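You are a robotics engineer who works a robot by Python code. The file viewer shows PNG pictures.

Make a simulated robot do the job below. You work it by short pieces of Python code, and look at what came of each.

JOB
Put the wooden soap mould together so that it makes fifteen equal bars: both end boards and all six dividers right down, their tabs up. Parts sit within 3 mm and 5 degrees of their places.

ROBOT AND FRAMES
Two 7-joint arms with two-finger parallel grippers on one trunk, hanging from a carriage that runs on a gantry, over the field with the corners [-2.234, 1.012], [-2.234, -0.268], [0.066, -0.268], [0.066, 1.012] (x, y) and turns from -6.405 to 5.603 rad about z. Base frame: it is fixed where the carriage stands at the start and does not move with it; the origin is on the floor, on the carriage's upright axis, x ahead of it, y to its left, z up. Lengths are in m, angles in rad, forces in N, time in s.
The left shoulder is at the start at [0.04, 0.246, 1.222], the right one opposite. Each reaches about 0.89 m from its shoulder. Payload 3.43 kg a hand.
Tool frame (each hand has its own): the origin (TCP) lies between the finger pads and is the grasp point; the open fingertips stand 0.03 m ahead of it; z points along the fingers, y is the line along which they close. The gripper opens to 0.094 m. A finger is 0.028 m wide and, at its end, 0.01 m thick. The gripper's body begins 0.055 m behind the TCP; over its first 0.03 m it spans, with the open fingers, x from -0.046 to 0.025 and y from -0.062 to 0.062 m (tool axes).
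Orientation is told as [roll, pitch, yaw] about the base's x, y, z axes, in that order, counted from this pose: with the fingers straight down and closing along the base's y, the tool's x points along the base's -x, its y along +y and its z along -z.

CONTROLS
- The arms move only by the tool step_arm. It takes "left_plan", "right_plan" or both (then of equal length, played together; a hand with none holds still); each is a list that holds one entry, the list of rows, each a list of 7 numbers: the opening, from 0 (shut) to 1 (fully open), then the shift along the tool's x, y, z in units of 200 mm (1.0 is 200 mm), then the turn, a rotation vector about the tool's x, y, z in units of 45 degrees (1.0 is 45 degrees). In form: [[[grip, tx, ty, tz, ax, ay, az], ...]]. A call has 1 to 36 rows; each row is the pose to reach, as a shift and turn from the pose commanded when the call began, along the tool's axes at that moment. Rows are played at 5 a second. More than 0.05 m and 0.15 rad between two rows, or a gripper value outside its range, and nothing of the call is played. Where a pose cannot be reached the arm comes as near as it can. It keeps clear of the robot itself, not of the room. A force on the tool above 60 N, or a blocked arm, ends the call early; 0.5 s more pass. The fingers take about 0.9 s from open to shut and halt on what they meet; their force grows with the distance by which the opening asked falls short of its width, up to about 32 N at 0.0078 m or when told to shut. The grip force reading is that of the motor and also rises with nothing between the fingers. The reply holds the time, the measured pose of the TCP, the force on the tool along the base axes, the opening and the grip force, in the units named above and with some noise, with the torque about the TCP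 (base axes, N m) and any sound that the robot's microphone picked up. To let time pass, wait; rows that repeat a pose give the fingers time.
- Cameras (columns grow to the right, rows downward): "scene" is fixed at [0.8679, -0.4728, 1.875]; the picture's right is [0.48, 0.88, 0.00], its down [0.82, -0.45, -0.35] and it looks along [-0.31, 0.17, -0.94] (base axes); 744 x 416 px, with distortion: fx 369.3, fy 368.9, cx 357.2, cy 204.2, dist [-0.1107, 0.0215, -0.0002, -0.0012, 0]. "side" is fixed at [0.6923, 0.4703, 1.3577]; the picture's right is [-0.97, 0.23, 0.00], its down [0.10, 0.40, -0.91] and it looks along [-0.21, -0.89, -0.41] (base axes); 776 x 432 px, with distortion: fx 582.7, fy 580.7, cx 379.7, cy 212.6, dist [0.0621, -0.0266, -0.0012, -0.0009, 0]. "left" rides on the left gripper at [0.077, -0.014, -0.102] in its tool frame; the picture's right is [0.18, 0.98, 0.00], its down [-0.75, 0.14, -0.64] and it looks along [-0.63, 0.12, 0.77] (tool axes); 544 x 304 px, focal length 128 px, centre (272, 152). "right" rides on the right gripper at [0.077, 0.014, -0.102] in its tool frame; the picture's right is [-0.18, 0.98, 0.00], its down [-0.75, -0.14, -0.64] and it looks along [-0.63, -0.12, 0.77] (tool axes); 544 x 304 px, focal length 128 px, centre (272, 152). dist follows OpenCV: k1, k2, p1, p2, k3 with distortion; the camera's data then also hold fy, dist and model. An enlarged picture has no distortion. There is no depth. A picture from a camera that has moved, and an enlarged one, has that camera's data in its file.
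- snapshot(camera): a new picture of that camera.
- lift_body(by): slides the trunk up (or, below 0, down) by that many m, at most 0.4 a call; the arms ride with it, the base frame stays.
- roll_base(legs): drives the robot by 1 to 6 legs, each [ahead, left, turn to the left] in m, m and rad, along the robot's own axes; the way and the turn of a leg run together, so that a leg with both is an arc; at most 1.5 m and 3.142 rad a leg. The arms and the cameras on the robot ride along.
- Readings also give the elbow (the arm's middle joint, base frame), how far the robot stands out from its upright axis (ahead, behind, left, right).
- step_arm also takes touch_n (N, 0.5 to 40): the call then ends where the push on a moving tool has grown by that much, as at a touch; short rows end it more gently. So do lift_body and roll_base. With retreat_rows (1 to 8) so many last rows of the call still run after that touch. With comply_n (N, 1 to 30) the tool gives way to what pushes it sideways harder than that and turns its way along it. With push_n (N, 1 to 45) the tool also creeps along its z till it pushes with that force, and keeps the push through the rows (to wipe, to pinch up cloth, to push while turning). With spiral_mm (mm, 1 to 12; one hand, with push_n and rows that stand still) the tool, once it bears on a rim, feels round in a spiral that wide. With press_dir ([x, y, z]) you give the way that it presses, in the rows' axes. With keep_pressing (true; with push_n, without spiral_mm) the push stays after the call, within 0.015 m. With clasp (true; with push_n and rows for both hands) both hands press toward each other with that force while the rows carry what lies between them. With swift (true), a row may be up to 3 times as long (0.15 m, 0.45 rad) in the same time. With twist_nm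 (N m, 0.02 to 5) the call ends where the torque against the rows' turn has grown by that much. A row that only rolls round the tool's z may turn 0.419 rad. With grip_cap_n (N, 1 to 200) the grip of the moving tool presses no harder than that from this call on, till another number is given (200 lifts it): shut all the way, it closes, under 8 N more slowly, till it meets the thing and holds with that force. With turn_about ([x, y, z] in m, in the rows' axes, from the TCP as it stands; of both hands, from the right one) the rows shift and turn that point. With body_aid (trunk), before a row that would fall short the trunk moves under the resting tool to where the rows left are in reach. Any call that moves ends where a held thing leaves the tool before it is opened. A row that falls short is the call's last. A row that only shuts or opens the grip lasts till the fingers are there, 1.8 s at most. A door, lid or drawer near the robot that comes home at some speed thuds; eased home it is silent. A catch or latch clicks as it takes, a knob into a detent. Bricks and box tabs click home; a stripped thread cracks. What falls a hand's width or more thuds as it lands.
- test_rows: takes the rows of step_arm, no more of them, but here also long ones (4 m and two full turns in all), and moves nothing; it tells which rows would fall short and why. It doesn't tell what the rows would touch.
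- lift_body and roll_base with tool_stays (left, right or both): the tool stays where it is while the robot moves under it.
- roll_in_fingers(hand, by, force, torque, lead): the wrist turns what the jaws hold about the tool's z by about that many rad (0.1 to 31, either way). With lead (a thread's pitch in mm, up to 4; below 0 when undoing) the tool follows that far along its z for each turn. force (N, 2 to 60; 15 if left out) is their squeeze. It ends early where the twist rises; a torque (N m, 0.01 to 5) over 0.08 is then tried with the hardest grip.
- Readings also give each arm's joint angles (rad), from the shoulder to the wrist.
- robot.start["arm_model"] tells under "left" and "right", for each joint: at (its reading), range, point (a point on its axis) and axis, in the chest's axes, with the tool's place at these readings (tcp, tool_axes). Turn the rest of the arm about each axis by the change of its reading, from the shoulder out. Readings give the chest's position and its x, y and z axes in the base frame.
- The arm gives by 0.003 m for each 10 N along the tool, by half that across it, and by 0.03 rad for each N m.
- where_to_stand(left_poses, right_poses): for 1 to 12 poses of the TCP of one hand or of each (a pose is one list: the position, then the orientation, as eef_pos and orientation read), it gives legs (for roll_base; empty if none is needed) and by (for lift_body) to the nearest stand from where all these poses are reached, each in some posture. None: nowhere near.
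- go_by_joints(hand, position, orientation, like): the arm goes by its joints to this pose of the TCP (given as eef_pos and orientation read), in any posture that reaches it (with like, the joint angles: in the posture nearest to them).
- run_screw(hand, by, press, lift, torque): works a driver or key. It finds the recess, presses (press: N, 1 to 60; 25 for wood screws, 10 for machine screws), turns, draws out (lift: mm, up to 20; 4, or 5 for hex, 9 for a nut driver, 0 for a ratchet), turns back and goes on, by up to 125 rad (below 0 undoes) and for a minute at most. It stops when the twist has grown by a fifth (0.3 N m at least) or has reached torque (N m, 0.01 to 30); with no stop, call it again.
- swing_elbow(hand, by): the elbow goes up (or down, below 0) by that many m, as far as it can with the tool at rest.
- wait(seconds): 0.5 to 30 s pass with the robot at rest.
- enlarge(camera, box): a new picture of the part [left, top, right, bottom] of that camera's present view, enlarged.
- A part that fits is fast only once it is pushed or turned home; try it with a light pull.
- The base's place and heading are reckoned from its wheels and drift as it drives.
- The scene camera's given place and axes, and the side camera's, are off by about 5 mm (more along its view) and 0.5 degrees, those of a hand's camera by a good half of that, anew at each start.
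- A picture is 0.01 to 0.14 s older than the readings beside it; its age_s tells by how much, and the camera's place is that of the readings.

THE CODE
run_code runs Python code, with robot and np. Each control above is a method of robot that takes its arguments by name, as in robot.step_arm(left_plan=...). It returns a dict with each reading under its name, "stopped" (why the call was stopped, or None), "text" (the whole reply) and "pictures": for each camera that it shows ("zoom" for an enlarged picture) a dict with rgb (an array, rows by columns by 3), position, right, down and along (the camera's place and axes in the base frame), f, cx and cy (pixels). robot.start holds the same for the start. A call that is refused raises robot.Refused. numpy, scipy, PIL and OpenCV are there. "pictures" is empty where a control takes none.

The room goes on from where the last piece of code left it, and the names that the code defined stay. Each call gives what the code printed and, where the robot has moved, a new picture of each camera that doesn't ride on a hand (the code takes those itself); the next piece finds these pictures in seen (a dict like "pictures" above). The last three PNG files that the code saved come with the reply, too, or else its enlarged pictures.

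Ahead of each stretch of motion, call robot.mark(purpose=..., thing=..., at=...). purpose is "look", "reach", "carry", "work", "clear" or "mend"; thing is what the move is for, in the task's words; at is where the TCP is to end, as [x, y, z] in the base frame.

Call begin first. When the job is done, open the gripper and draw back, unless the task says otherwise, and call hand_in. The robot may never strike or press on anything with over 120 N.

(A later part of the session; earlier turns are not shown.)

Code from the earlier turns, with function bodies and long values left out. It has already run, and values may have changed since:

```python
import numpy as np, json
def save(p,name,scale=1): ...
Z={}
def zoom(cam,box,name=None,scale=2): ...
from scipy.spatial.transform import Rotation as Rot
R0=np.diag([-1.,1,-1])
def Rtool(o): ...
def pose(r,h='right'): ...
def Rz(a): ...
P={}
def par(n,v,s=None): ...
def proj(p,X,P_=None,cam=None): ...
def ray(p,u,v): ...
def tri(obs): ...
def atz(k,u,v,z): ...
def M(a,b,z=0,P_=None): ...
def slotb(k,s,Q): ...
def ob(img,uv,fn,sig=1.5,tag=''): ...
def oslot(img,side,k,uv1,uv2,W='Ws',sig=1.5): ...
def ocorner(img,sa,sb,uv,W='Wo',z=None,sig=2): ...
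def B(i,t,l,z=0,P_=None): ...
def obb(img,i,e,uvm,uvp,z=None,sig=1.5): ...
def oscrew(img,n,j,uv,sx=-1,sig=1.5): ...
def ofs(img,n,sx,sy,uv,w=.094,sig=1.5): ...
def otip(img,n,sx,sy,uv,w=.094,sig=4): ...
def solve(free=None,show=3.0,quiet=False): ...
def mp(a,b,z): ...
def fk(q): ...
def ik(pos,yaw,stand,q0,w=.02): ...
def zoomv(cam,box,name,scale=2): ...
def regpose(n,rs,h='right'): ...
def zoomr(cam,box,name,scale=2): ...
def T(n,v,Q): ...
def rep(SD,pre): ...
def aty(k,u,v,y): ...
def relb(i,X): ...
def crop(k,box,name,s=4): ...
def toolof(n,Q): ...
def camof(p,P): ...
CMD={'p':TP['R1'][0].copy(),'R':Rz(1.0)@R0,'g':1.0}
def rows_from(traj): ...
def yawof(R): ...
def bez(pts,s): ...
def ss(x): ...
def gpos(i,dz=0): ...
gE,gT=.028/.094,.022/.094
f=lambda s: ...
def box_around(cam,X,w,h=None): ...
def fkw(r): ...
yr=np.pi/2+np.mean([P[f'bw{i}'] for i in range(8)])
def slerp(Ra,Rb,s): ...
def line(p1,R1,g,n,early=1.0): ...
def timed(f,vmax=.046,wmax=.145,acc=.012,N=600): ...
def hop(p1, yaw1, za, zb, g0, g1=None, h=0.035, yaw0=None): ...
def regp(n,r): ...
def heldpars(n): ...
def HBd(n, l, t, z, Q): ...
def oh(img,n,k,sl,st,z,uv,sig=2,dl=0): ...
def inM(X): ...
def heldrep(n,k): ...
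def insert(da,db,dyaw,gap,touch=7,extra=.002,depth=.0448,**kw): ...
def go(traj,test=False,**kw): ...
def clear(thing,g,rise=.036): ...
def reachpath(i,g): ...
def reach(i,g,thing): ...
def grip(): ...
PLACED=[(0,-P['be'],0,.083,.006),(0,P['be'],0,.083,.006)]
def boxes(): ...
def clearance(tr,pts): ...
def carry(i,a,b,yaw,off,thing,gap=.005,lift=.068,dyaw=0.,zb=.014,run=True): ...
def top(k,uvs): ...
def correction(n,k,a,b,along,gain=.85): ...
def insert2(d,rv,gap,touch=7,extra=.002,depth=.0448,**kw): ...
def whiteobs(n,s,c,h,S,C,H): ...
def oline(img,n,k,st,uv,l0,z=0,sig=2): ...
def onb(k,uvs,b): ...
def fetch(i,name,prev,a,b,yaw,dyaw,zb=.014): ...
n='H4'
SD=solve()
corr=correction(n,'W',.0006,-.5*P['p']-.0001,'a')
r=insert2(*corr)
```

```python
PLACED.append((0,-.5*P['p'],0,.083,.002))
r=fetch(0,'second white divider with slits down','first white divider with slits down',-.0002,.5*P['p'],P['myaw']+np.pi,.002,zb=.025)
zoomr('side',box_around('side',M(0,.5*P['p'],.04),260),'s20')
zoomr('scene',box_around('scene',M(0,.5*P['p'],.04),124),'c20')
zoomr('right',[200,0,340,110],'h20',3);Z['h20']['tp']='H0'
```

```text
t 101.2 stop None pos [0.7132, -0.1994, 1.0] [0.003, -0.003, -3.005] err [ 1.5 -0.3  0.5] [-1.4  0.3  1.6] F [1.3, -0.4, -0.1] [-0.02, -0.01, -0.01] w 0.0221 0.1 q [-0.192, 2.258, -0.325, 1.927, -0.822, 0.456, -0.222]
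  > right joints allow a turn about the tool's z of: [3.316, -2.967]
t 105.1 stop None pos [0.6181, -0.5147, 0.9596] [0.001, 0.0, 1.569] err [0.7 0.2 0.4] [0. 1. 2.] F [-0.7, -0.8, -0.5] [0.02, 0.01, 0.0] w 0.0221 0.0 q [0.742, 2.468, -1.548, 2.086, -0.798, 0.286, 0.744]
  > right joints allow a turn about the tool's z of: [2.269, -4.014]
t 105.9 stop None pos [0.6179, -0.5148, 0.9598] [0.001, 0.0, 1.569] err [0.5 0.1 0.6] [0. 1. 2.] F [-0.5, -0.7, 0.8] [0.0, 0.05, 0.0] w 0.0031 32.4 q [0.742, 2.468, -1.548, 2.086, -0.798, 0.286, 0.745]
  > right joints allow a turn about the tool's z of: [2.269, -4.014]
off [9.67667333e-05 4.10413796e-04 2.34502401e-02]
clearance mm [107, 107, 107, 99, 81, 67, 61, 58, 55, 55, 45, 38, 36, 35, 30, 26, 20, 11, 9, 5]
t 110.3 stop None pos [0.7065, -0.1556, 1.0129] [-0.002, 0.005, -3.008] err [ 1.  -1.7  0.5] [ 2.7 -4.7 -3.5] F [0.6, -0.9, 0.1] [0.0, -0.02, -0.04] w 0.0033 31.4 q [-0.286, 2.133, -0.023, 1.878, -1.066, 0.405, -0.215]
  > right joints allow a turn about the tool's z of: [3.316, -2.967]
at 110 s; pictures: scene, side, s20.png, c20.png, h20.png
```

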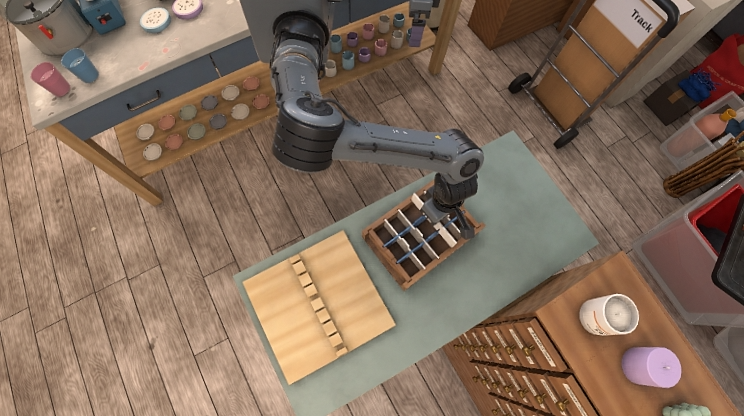

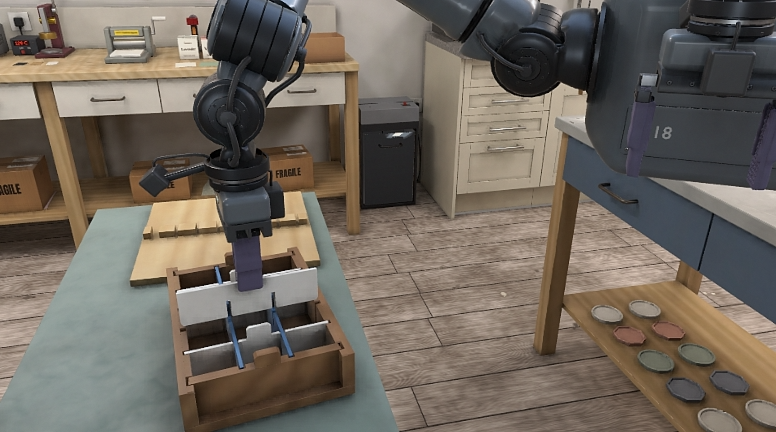

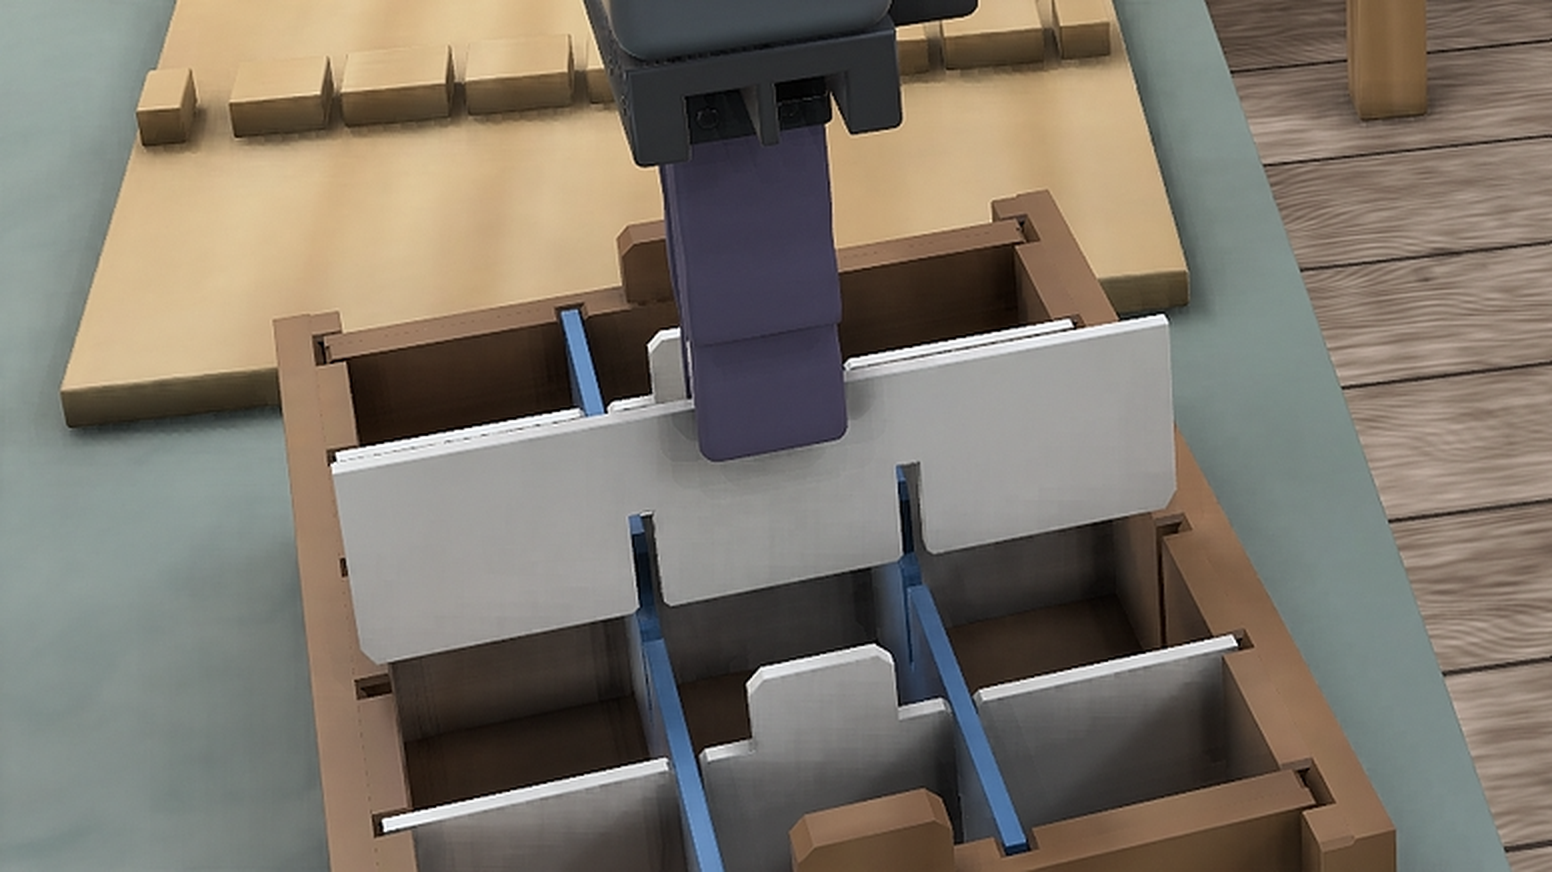

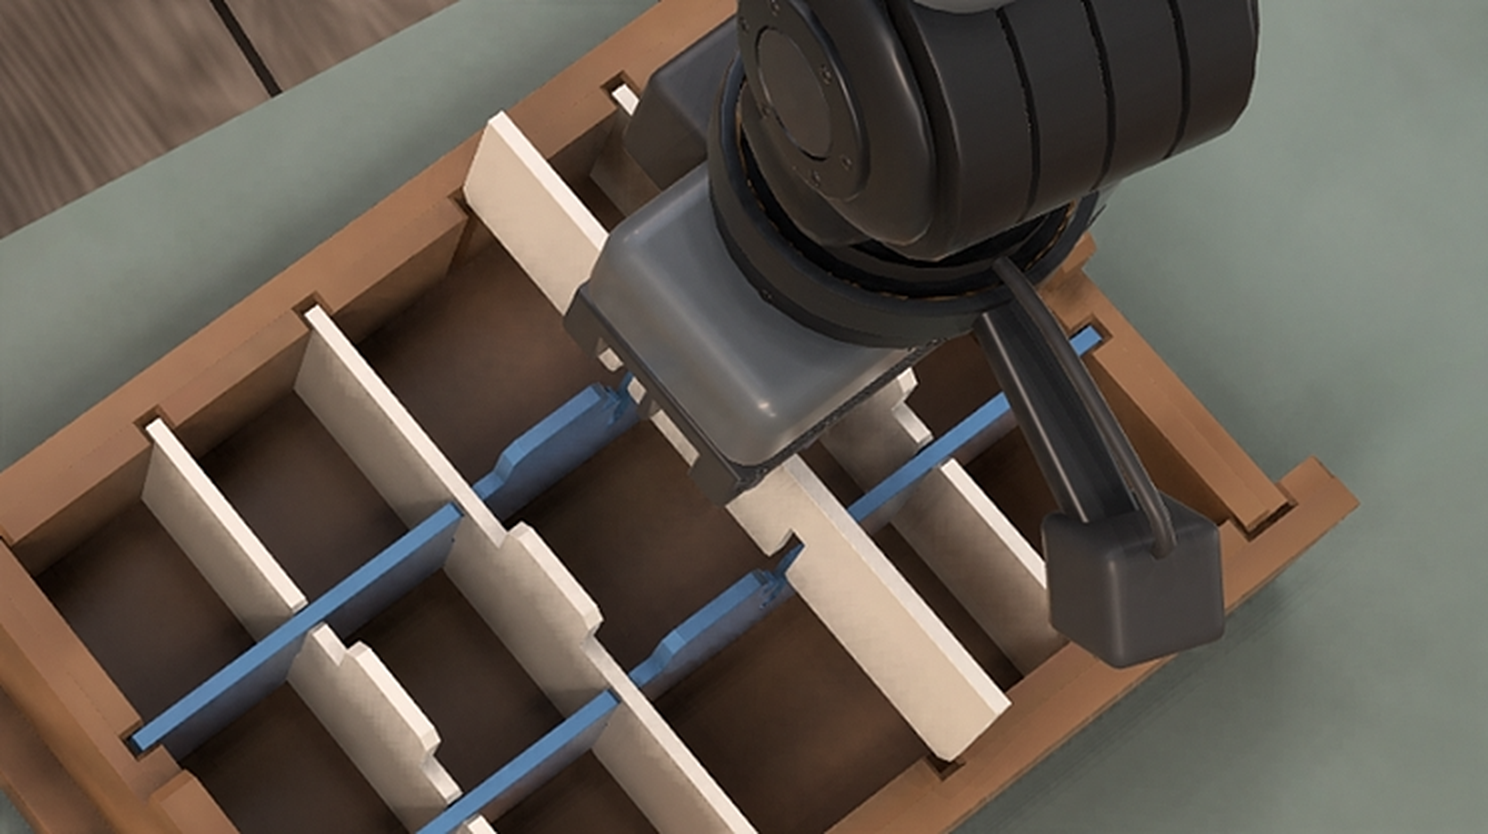

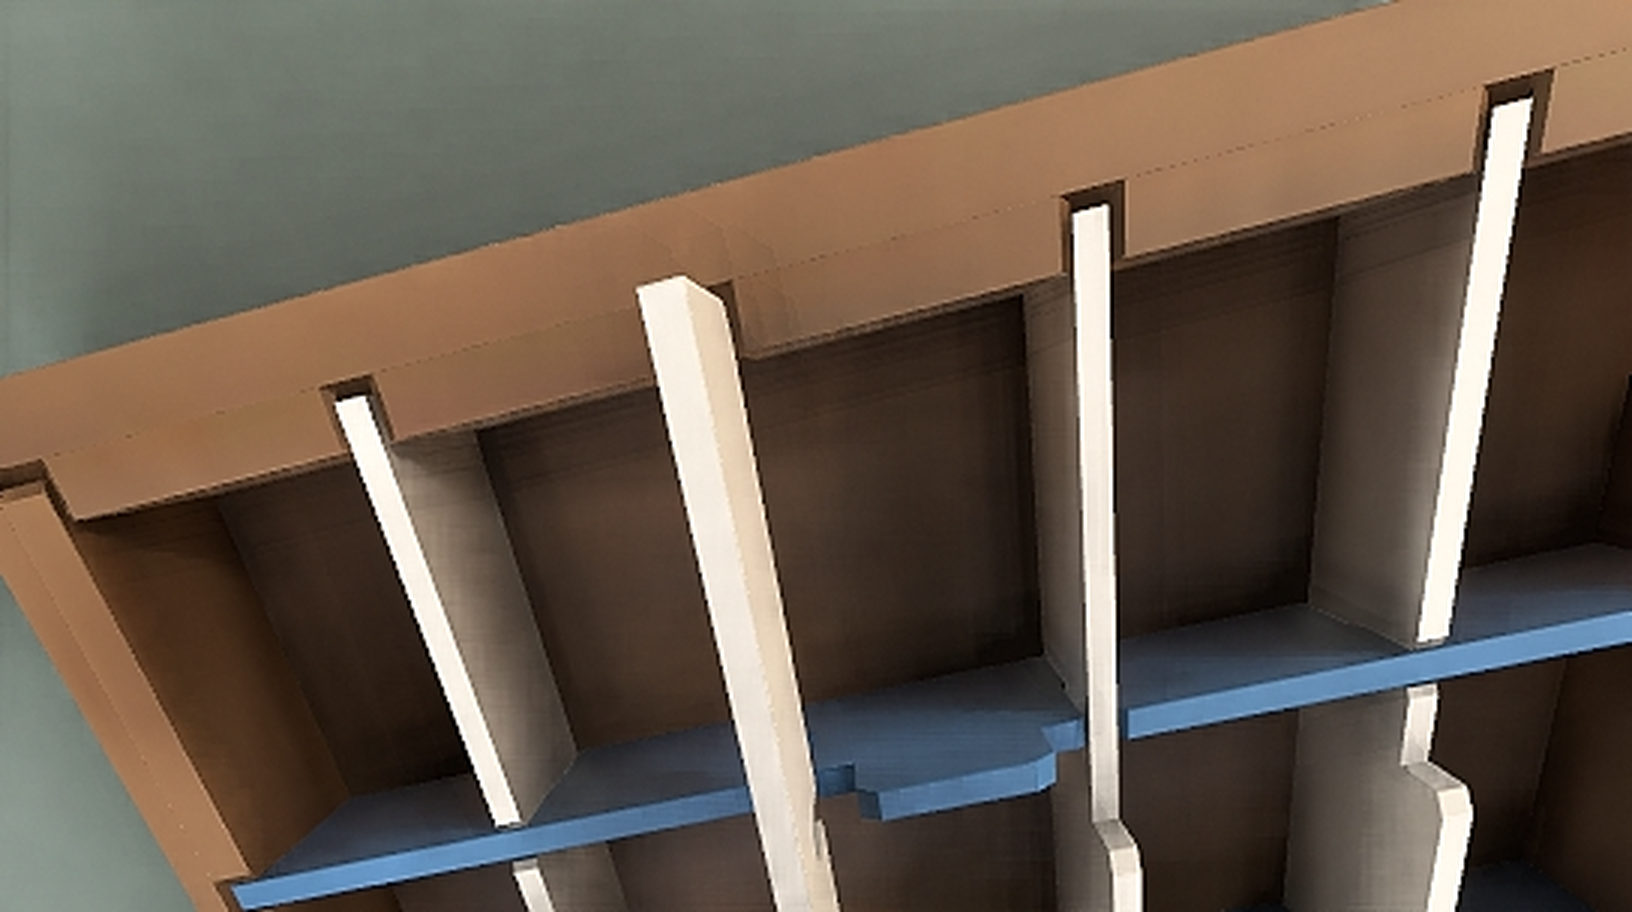

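```python
n='H0'
whiteobs(n,'s20','c20','h20',[(331,474),(1168,323),(330,463),(1164,313),(375,664),(1164,508),(359,650),(1176,492)],[(487,122),(502,111),(997,715),(1012,703)],[(636,288),(683,275),(722,298)])
oline('h20',n,'W',-1,(777,912),.028)
oslot('h20',1,1,(1554,70),(1484,87));oslot('h20',1,2,(1126,181),(1061,197));oslot('h20',1,3,(733,282),None);oslot('h20',1,4,(372,375),(319,388));oslot('h20',1,5,(44,460),None)
ocorner('c20',1,1,(1360,503));ocorner('s20',1,-1,(273,320));ocorner('s20',-1,-1,(1047,190));ocorner('s20',-1,1,(1395,831))
SD=solve();rep(SD,('m','H0'))
heldrep(n,'W');print(toolof(n,P)[0],CMD['p'],Rot.from_matrix(toolof(n,P)[1]@CMD['R'].T).as_rotvec())
corr=correction(n,'W',.0006,.5*P['p']-.0001,'a')
```

```text
rms 0.6042119965451584
mx=708.9±0.3; my=-176.7±0.2; mz=939.2±0.3; myaw=135.0±0.9; H0_t0=-0.4±0.3; H0_r0=0.1±1.3; H0_t1=0.9±0.3; H0_r1=0.7±1.4; H0_t2=-0.9±0.3; H0_r2=0.8±0.8; H0_h0=-0.1±0.1; H0_w0=-0.3±3.6; H0_h1=0.1±0.2; H0_w1=0.3±2.3; H0_h2=-0.3±0.4; H0_w2=-0.7±1.7; H0_l478=28.8±0.3
bottom end 1 [83.79 22.2   6.05] top [83.58 22.11 51.02]
bottom end -1 [-82.98  22.18   5.29] top [-83.18  22.09  50.26]
[ 0.70614237 -0.15471629  1.0119898 ] [ 0.70547527 -0.15386978  1.01236149] [ 0.00271774 -0.00396928 -0.00274161]
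rot mrad [-0.8  3.9 -0.1] shift mm [0.46 0.76 0.  ] gap 5.8
at 110 s; pictures: none, as the robot has not moved
```

```python
r=insert2(*corr)
regp('I0',r)
zoomr('side',box_around('side',M(0,.02,0),280),'s21')
zoomr('right',[200,0,340,110],'h21',3);Z['h21']['tp']='I0'
```

```text
t 113.6 stop None pos [0.7061, -0.1535, 0.9626] [-0.004, 0.001, -3.006] err [ 0.3 -0.4  2.9] [ 5.4 -4.2 -1.5] F [-1.4, -1.1, 3.9] [-0.01, 0.0, 0.01] w 0.0033 31.7 q [-0.421, 2.091, 0.0, 1.864, -0.986, 0.323, -0.201]
  > right joints allow a turn about the tool's z of: [3.316, -2.967]
TCP in mould [ 0.3 23.3 23.4]
at 114 s; pictures: scene, side, s21.png, h21.png
```

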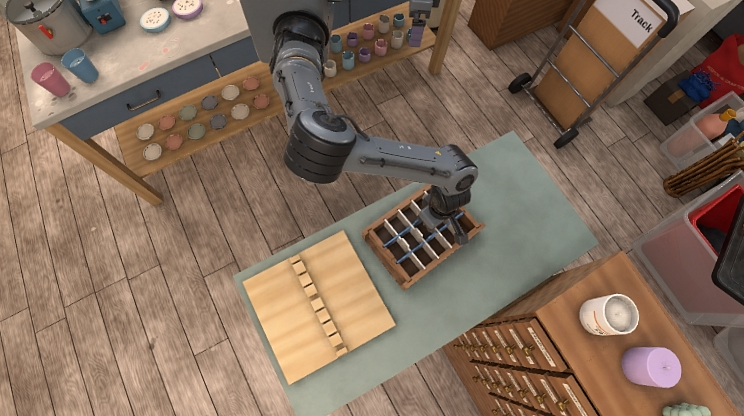

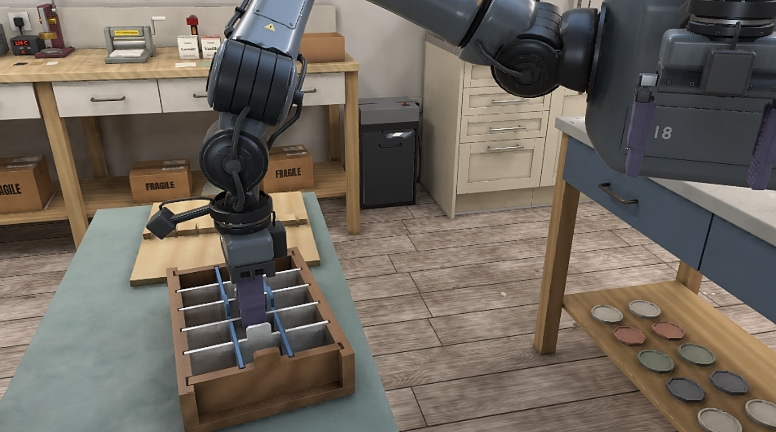

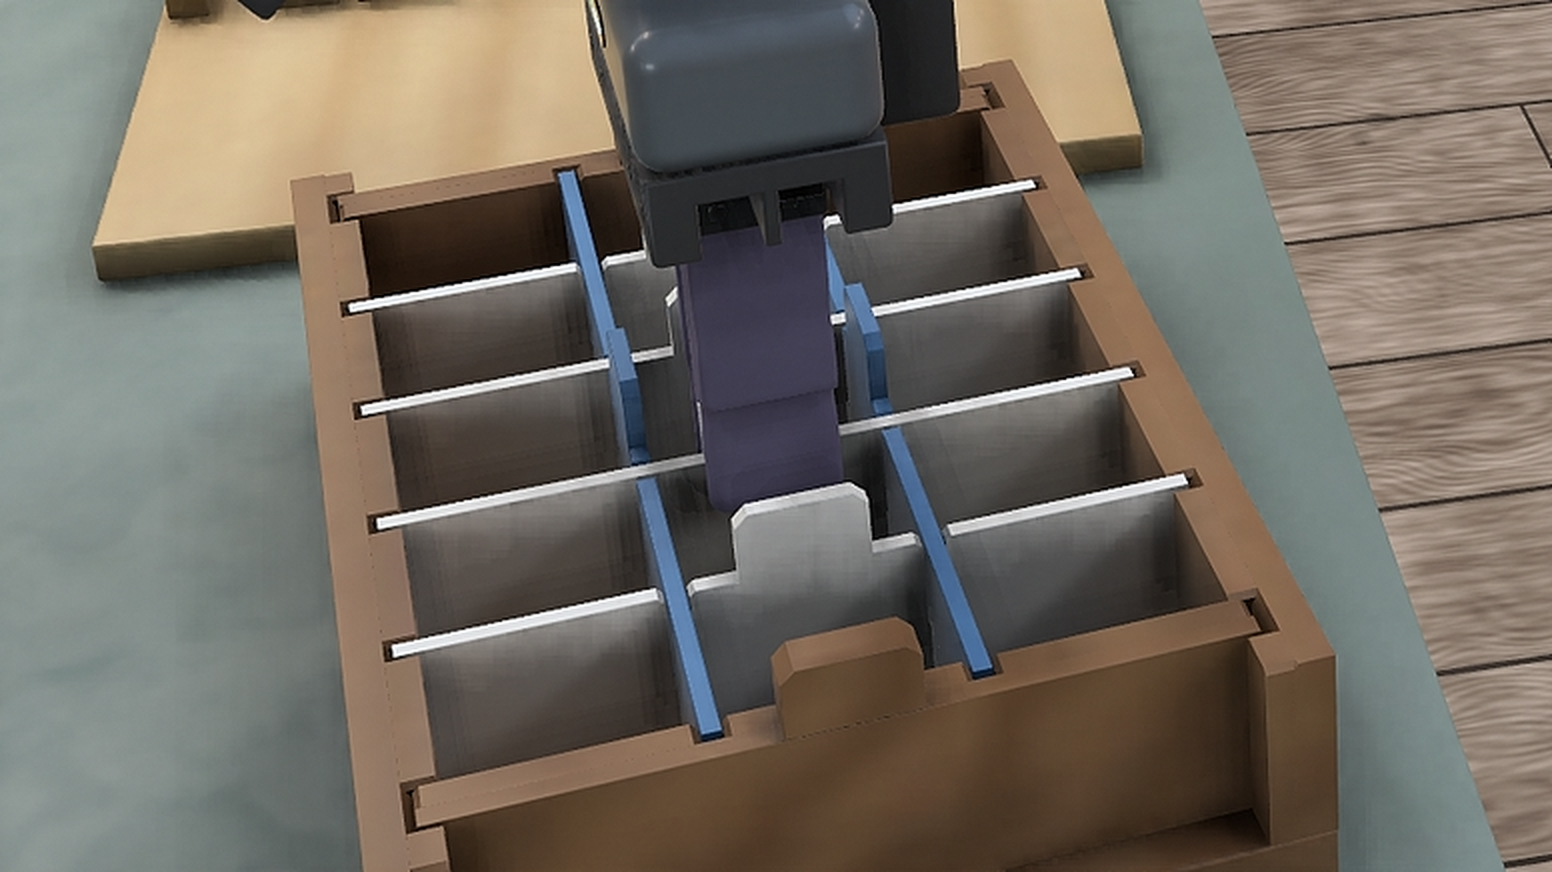

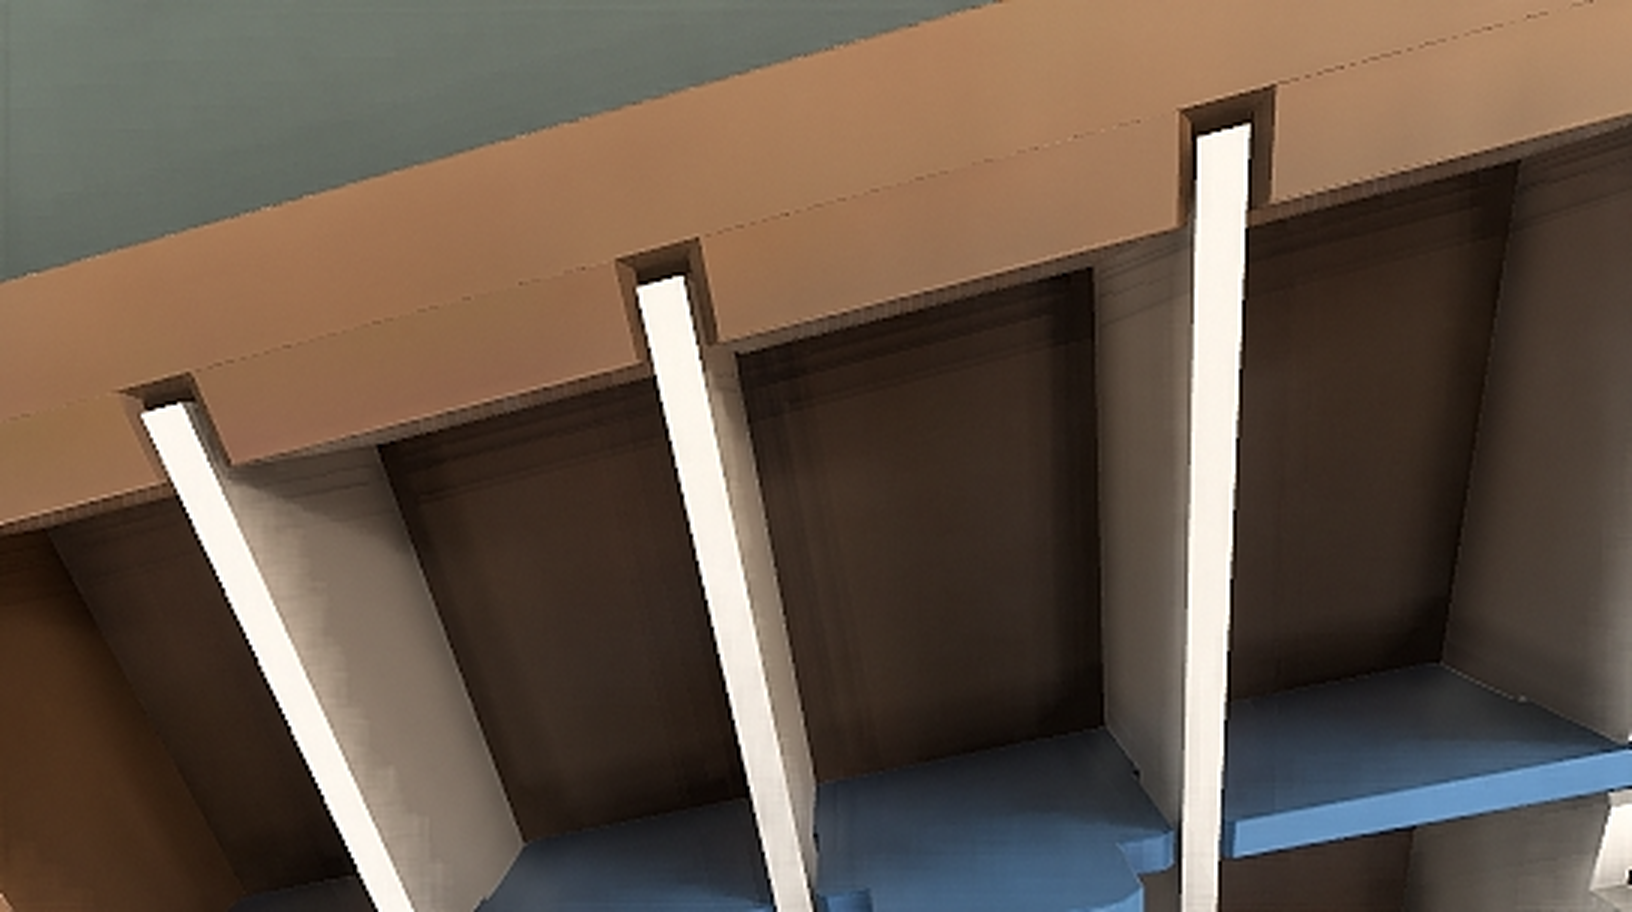

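```python
p0,R=CMD['p'].copy(),CMD['R'].copy();a=p0+[0,0,.04];pe=np.array([.58,-.14,1.14])
def f(s):
    if s<.2: return p0+(a-p0)*s/.2,R,gT
    u=(s-.2)/.8
    return bez([a,a+[0,0,.09],pe],u),R,gT+(1-gT)*ss((u-.1)/.9)
tr=[(p0,R,gT)]+timed(f)
t=go(tr,test=True)['text'];print(t);assert 'every row' in t
robot.mark(purpose='clear',thing='soap mould',at=list(pe))
r=go(tr)
zoomr('side',box_around('side',M(0,.02,0),280),'s22')
zoomr('scene',box_around('scene',M(0,0,0),190),'c22')
zoomr('scene',box_around('scene',M(0,0,0),135),'c22b')
```

```text
every row is in reach
t 117.2 stop None pos [0.5814, -0.1405, 1.1409] [0.004, 0.0, -3.007] err [ 1.4 -0.5  0.9] [-2.7 -4.3 -2.4] F [-0.2, 1.3, -0.2] [0.03, -0.01, 0.0] w 0.0936 0.0 q [0.054, 2.283, 0.136, 2.213, -1.234, 0.667, 0.084]
  > right joints allow a turn about the tool's z of: [2.967, -3.142]
at 117 s; pictures: scene, side, s22.png, c22.png, c22b.png
```

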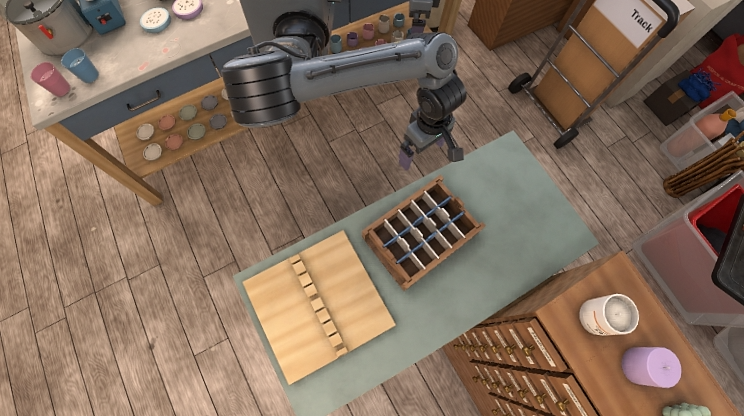

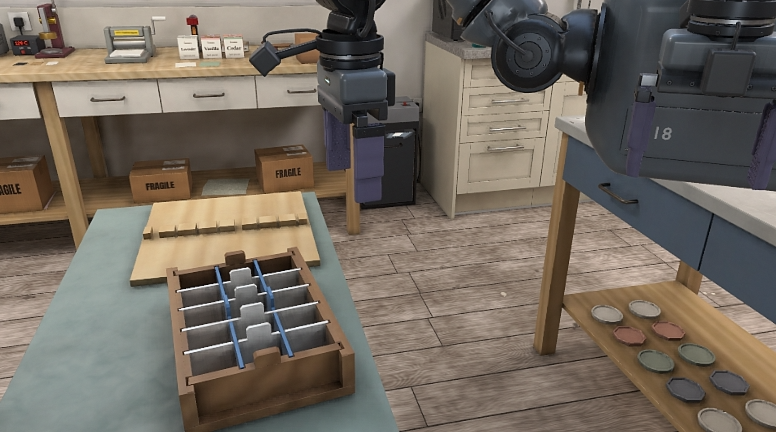

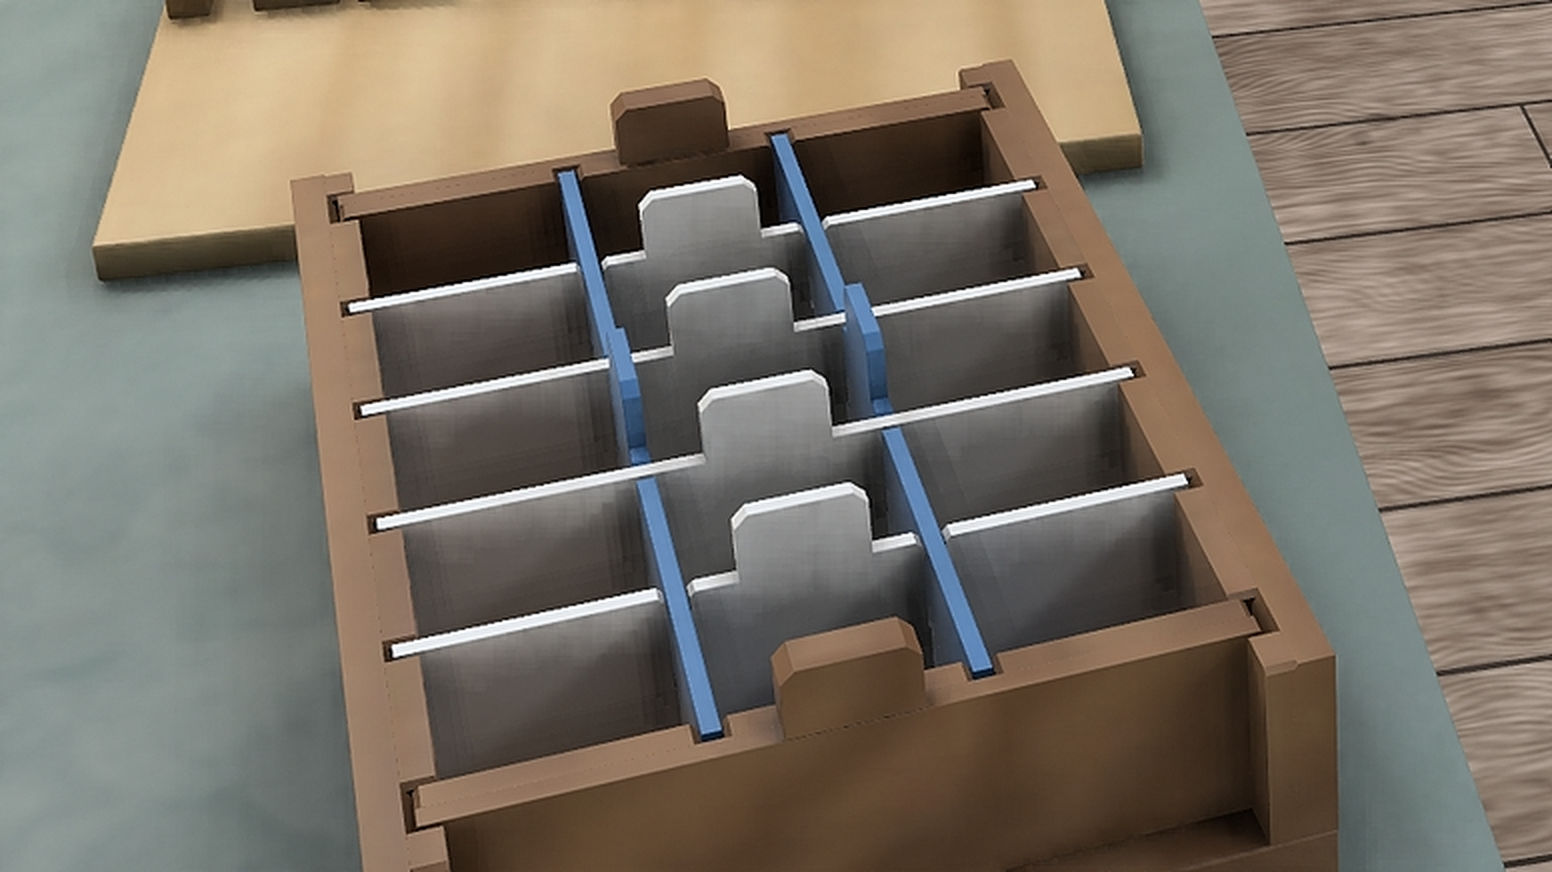

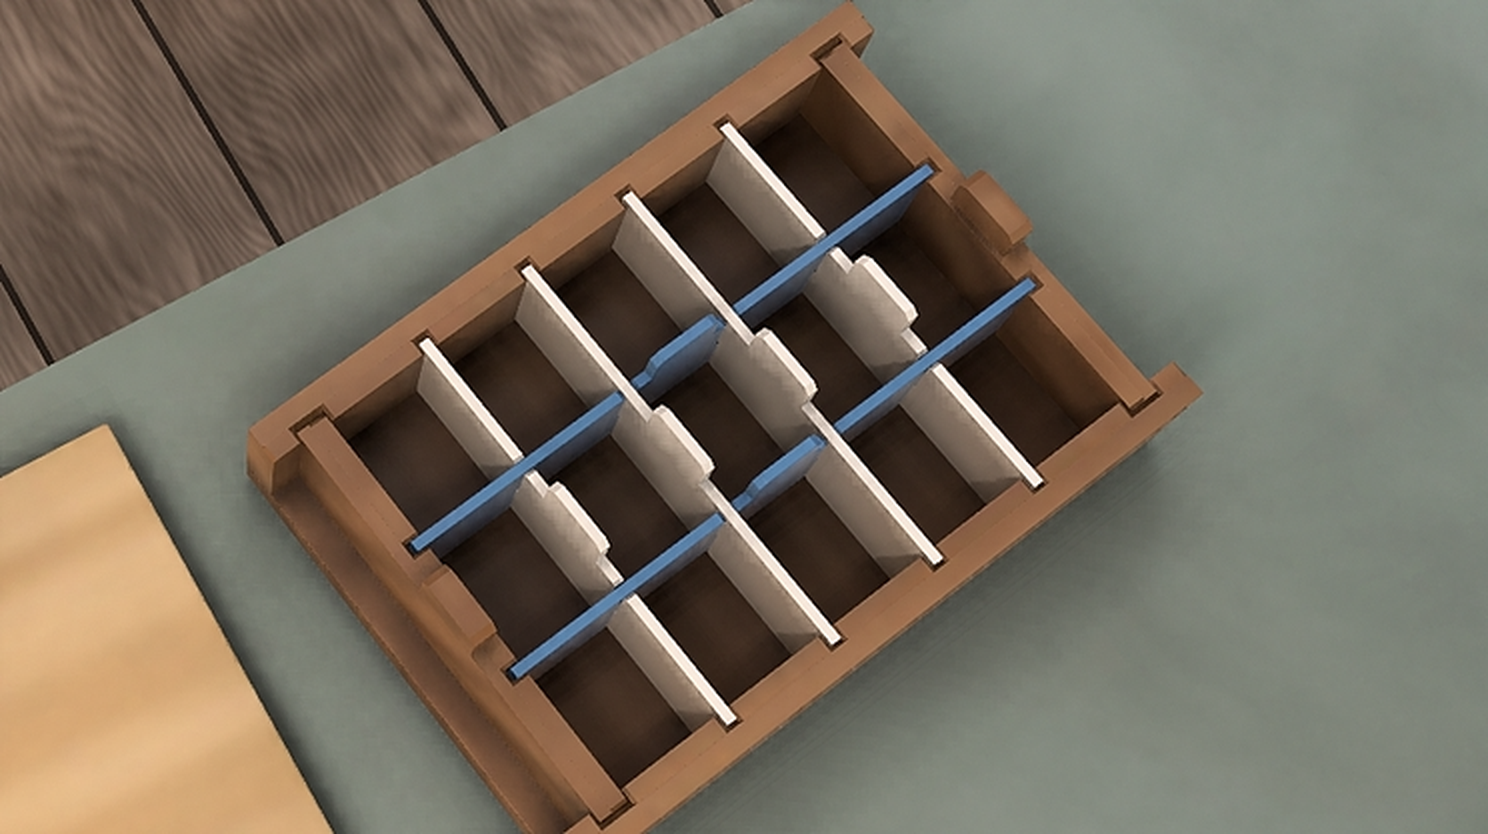

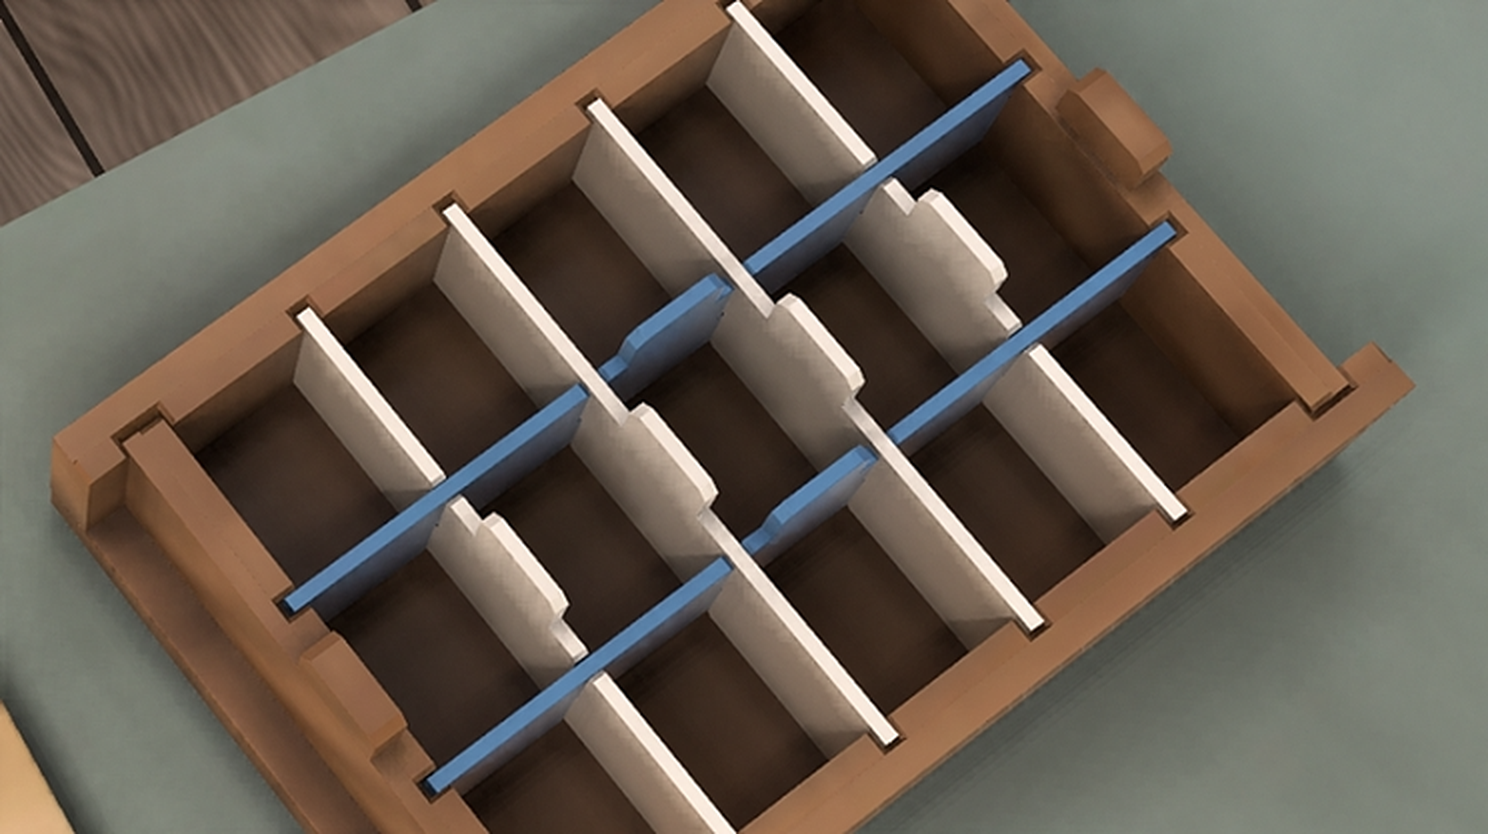

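```python
def tm_(c,s,ck='c22'): return (1000*inM(tri([(ck,*c),('s22',*s)]))).round(1)
pts={'W1 near':((429,338),(1035,187)),'W1 far':((737,718),(349,312)),'W2 near':((531,265),(1082,276)),'W2 far':((841,638),(362,415)),
'W3 near':((631,193),(1134,375)),'W3 far':((943,559),(377,529)),'W4 near':((729,123),(1188,483)),'W4 far':((1044,481),(392,657)),
'B near -':((411,544),(787,133)),'B near +':((927,166),(993,668)),'B far -':((511,670),(574,170)),'B far +':((1029,279),(722,732)),
'E- near':((301,433),(982,87)),'E- far':((606,818),(339,198)),'E+ near':((844,43),(1257,628)),'E+ far':((1158,392),(418,824))}
for k,(c,s) in pts.items(): print(k,tm_(c,s))
```

```text
W1 near [-82.7 -67.    0.2]
W1 far [ 83.9 -66.8   0.3]
W2 near [-82.8 -21.1   0.1]
W2 far [ 84.1 -20.9   0. ]
W3 near [-83.   24.9  -0.1]
W3 far [84.1 25.  -0. ]
W4 near [-82.6  70.6   0.1]
W4 far [84.3 71.4  0.1]
B near - [-2.850e+01 -1.176e+02  1.000e-01]
B near + [-27.9 117.2  -0.4]
B far - [  26.  -117.4    0.2]
B far + [ 26.1 117.5  -0.5]
E- near [ -82.1 -124.1    0.3]
E- far [  83.2 -123.1    0.6]
E+ near [-81.6 124.7   0.4]
E+ far [ 83.8 125.    0.4]
at 117 s; pictures: none, as the robot has not moved
```

Request:
hand_in()

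```text
Handed in.
```

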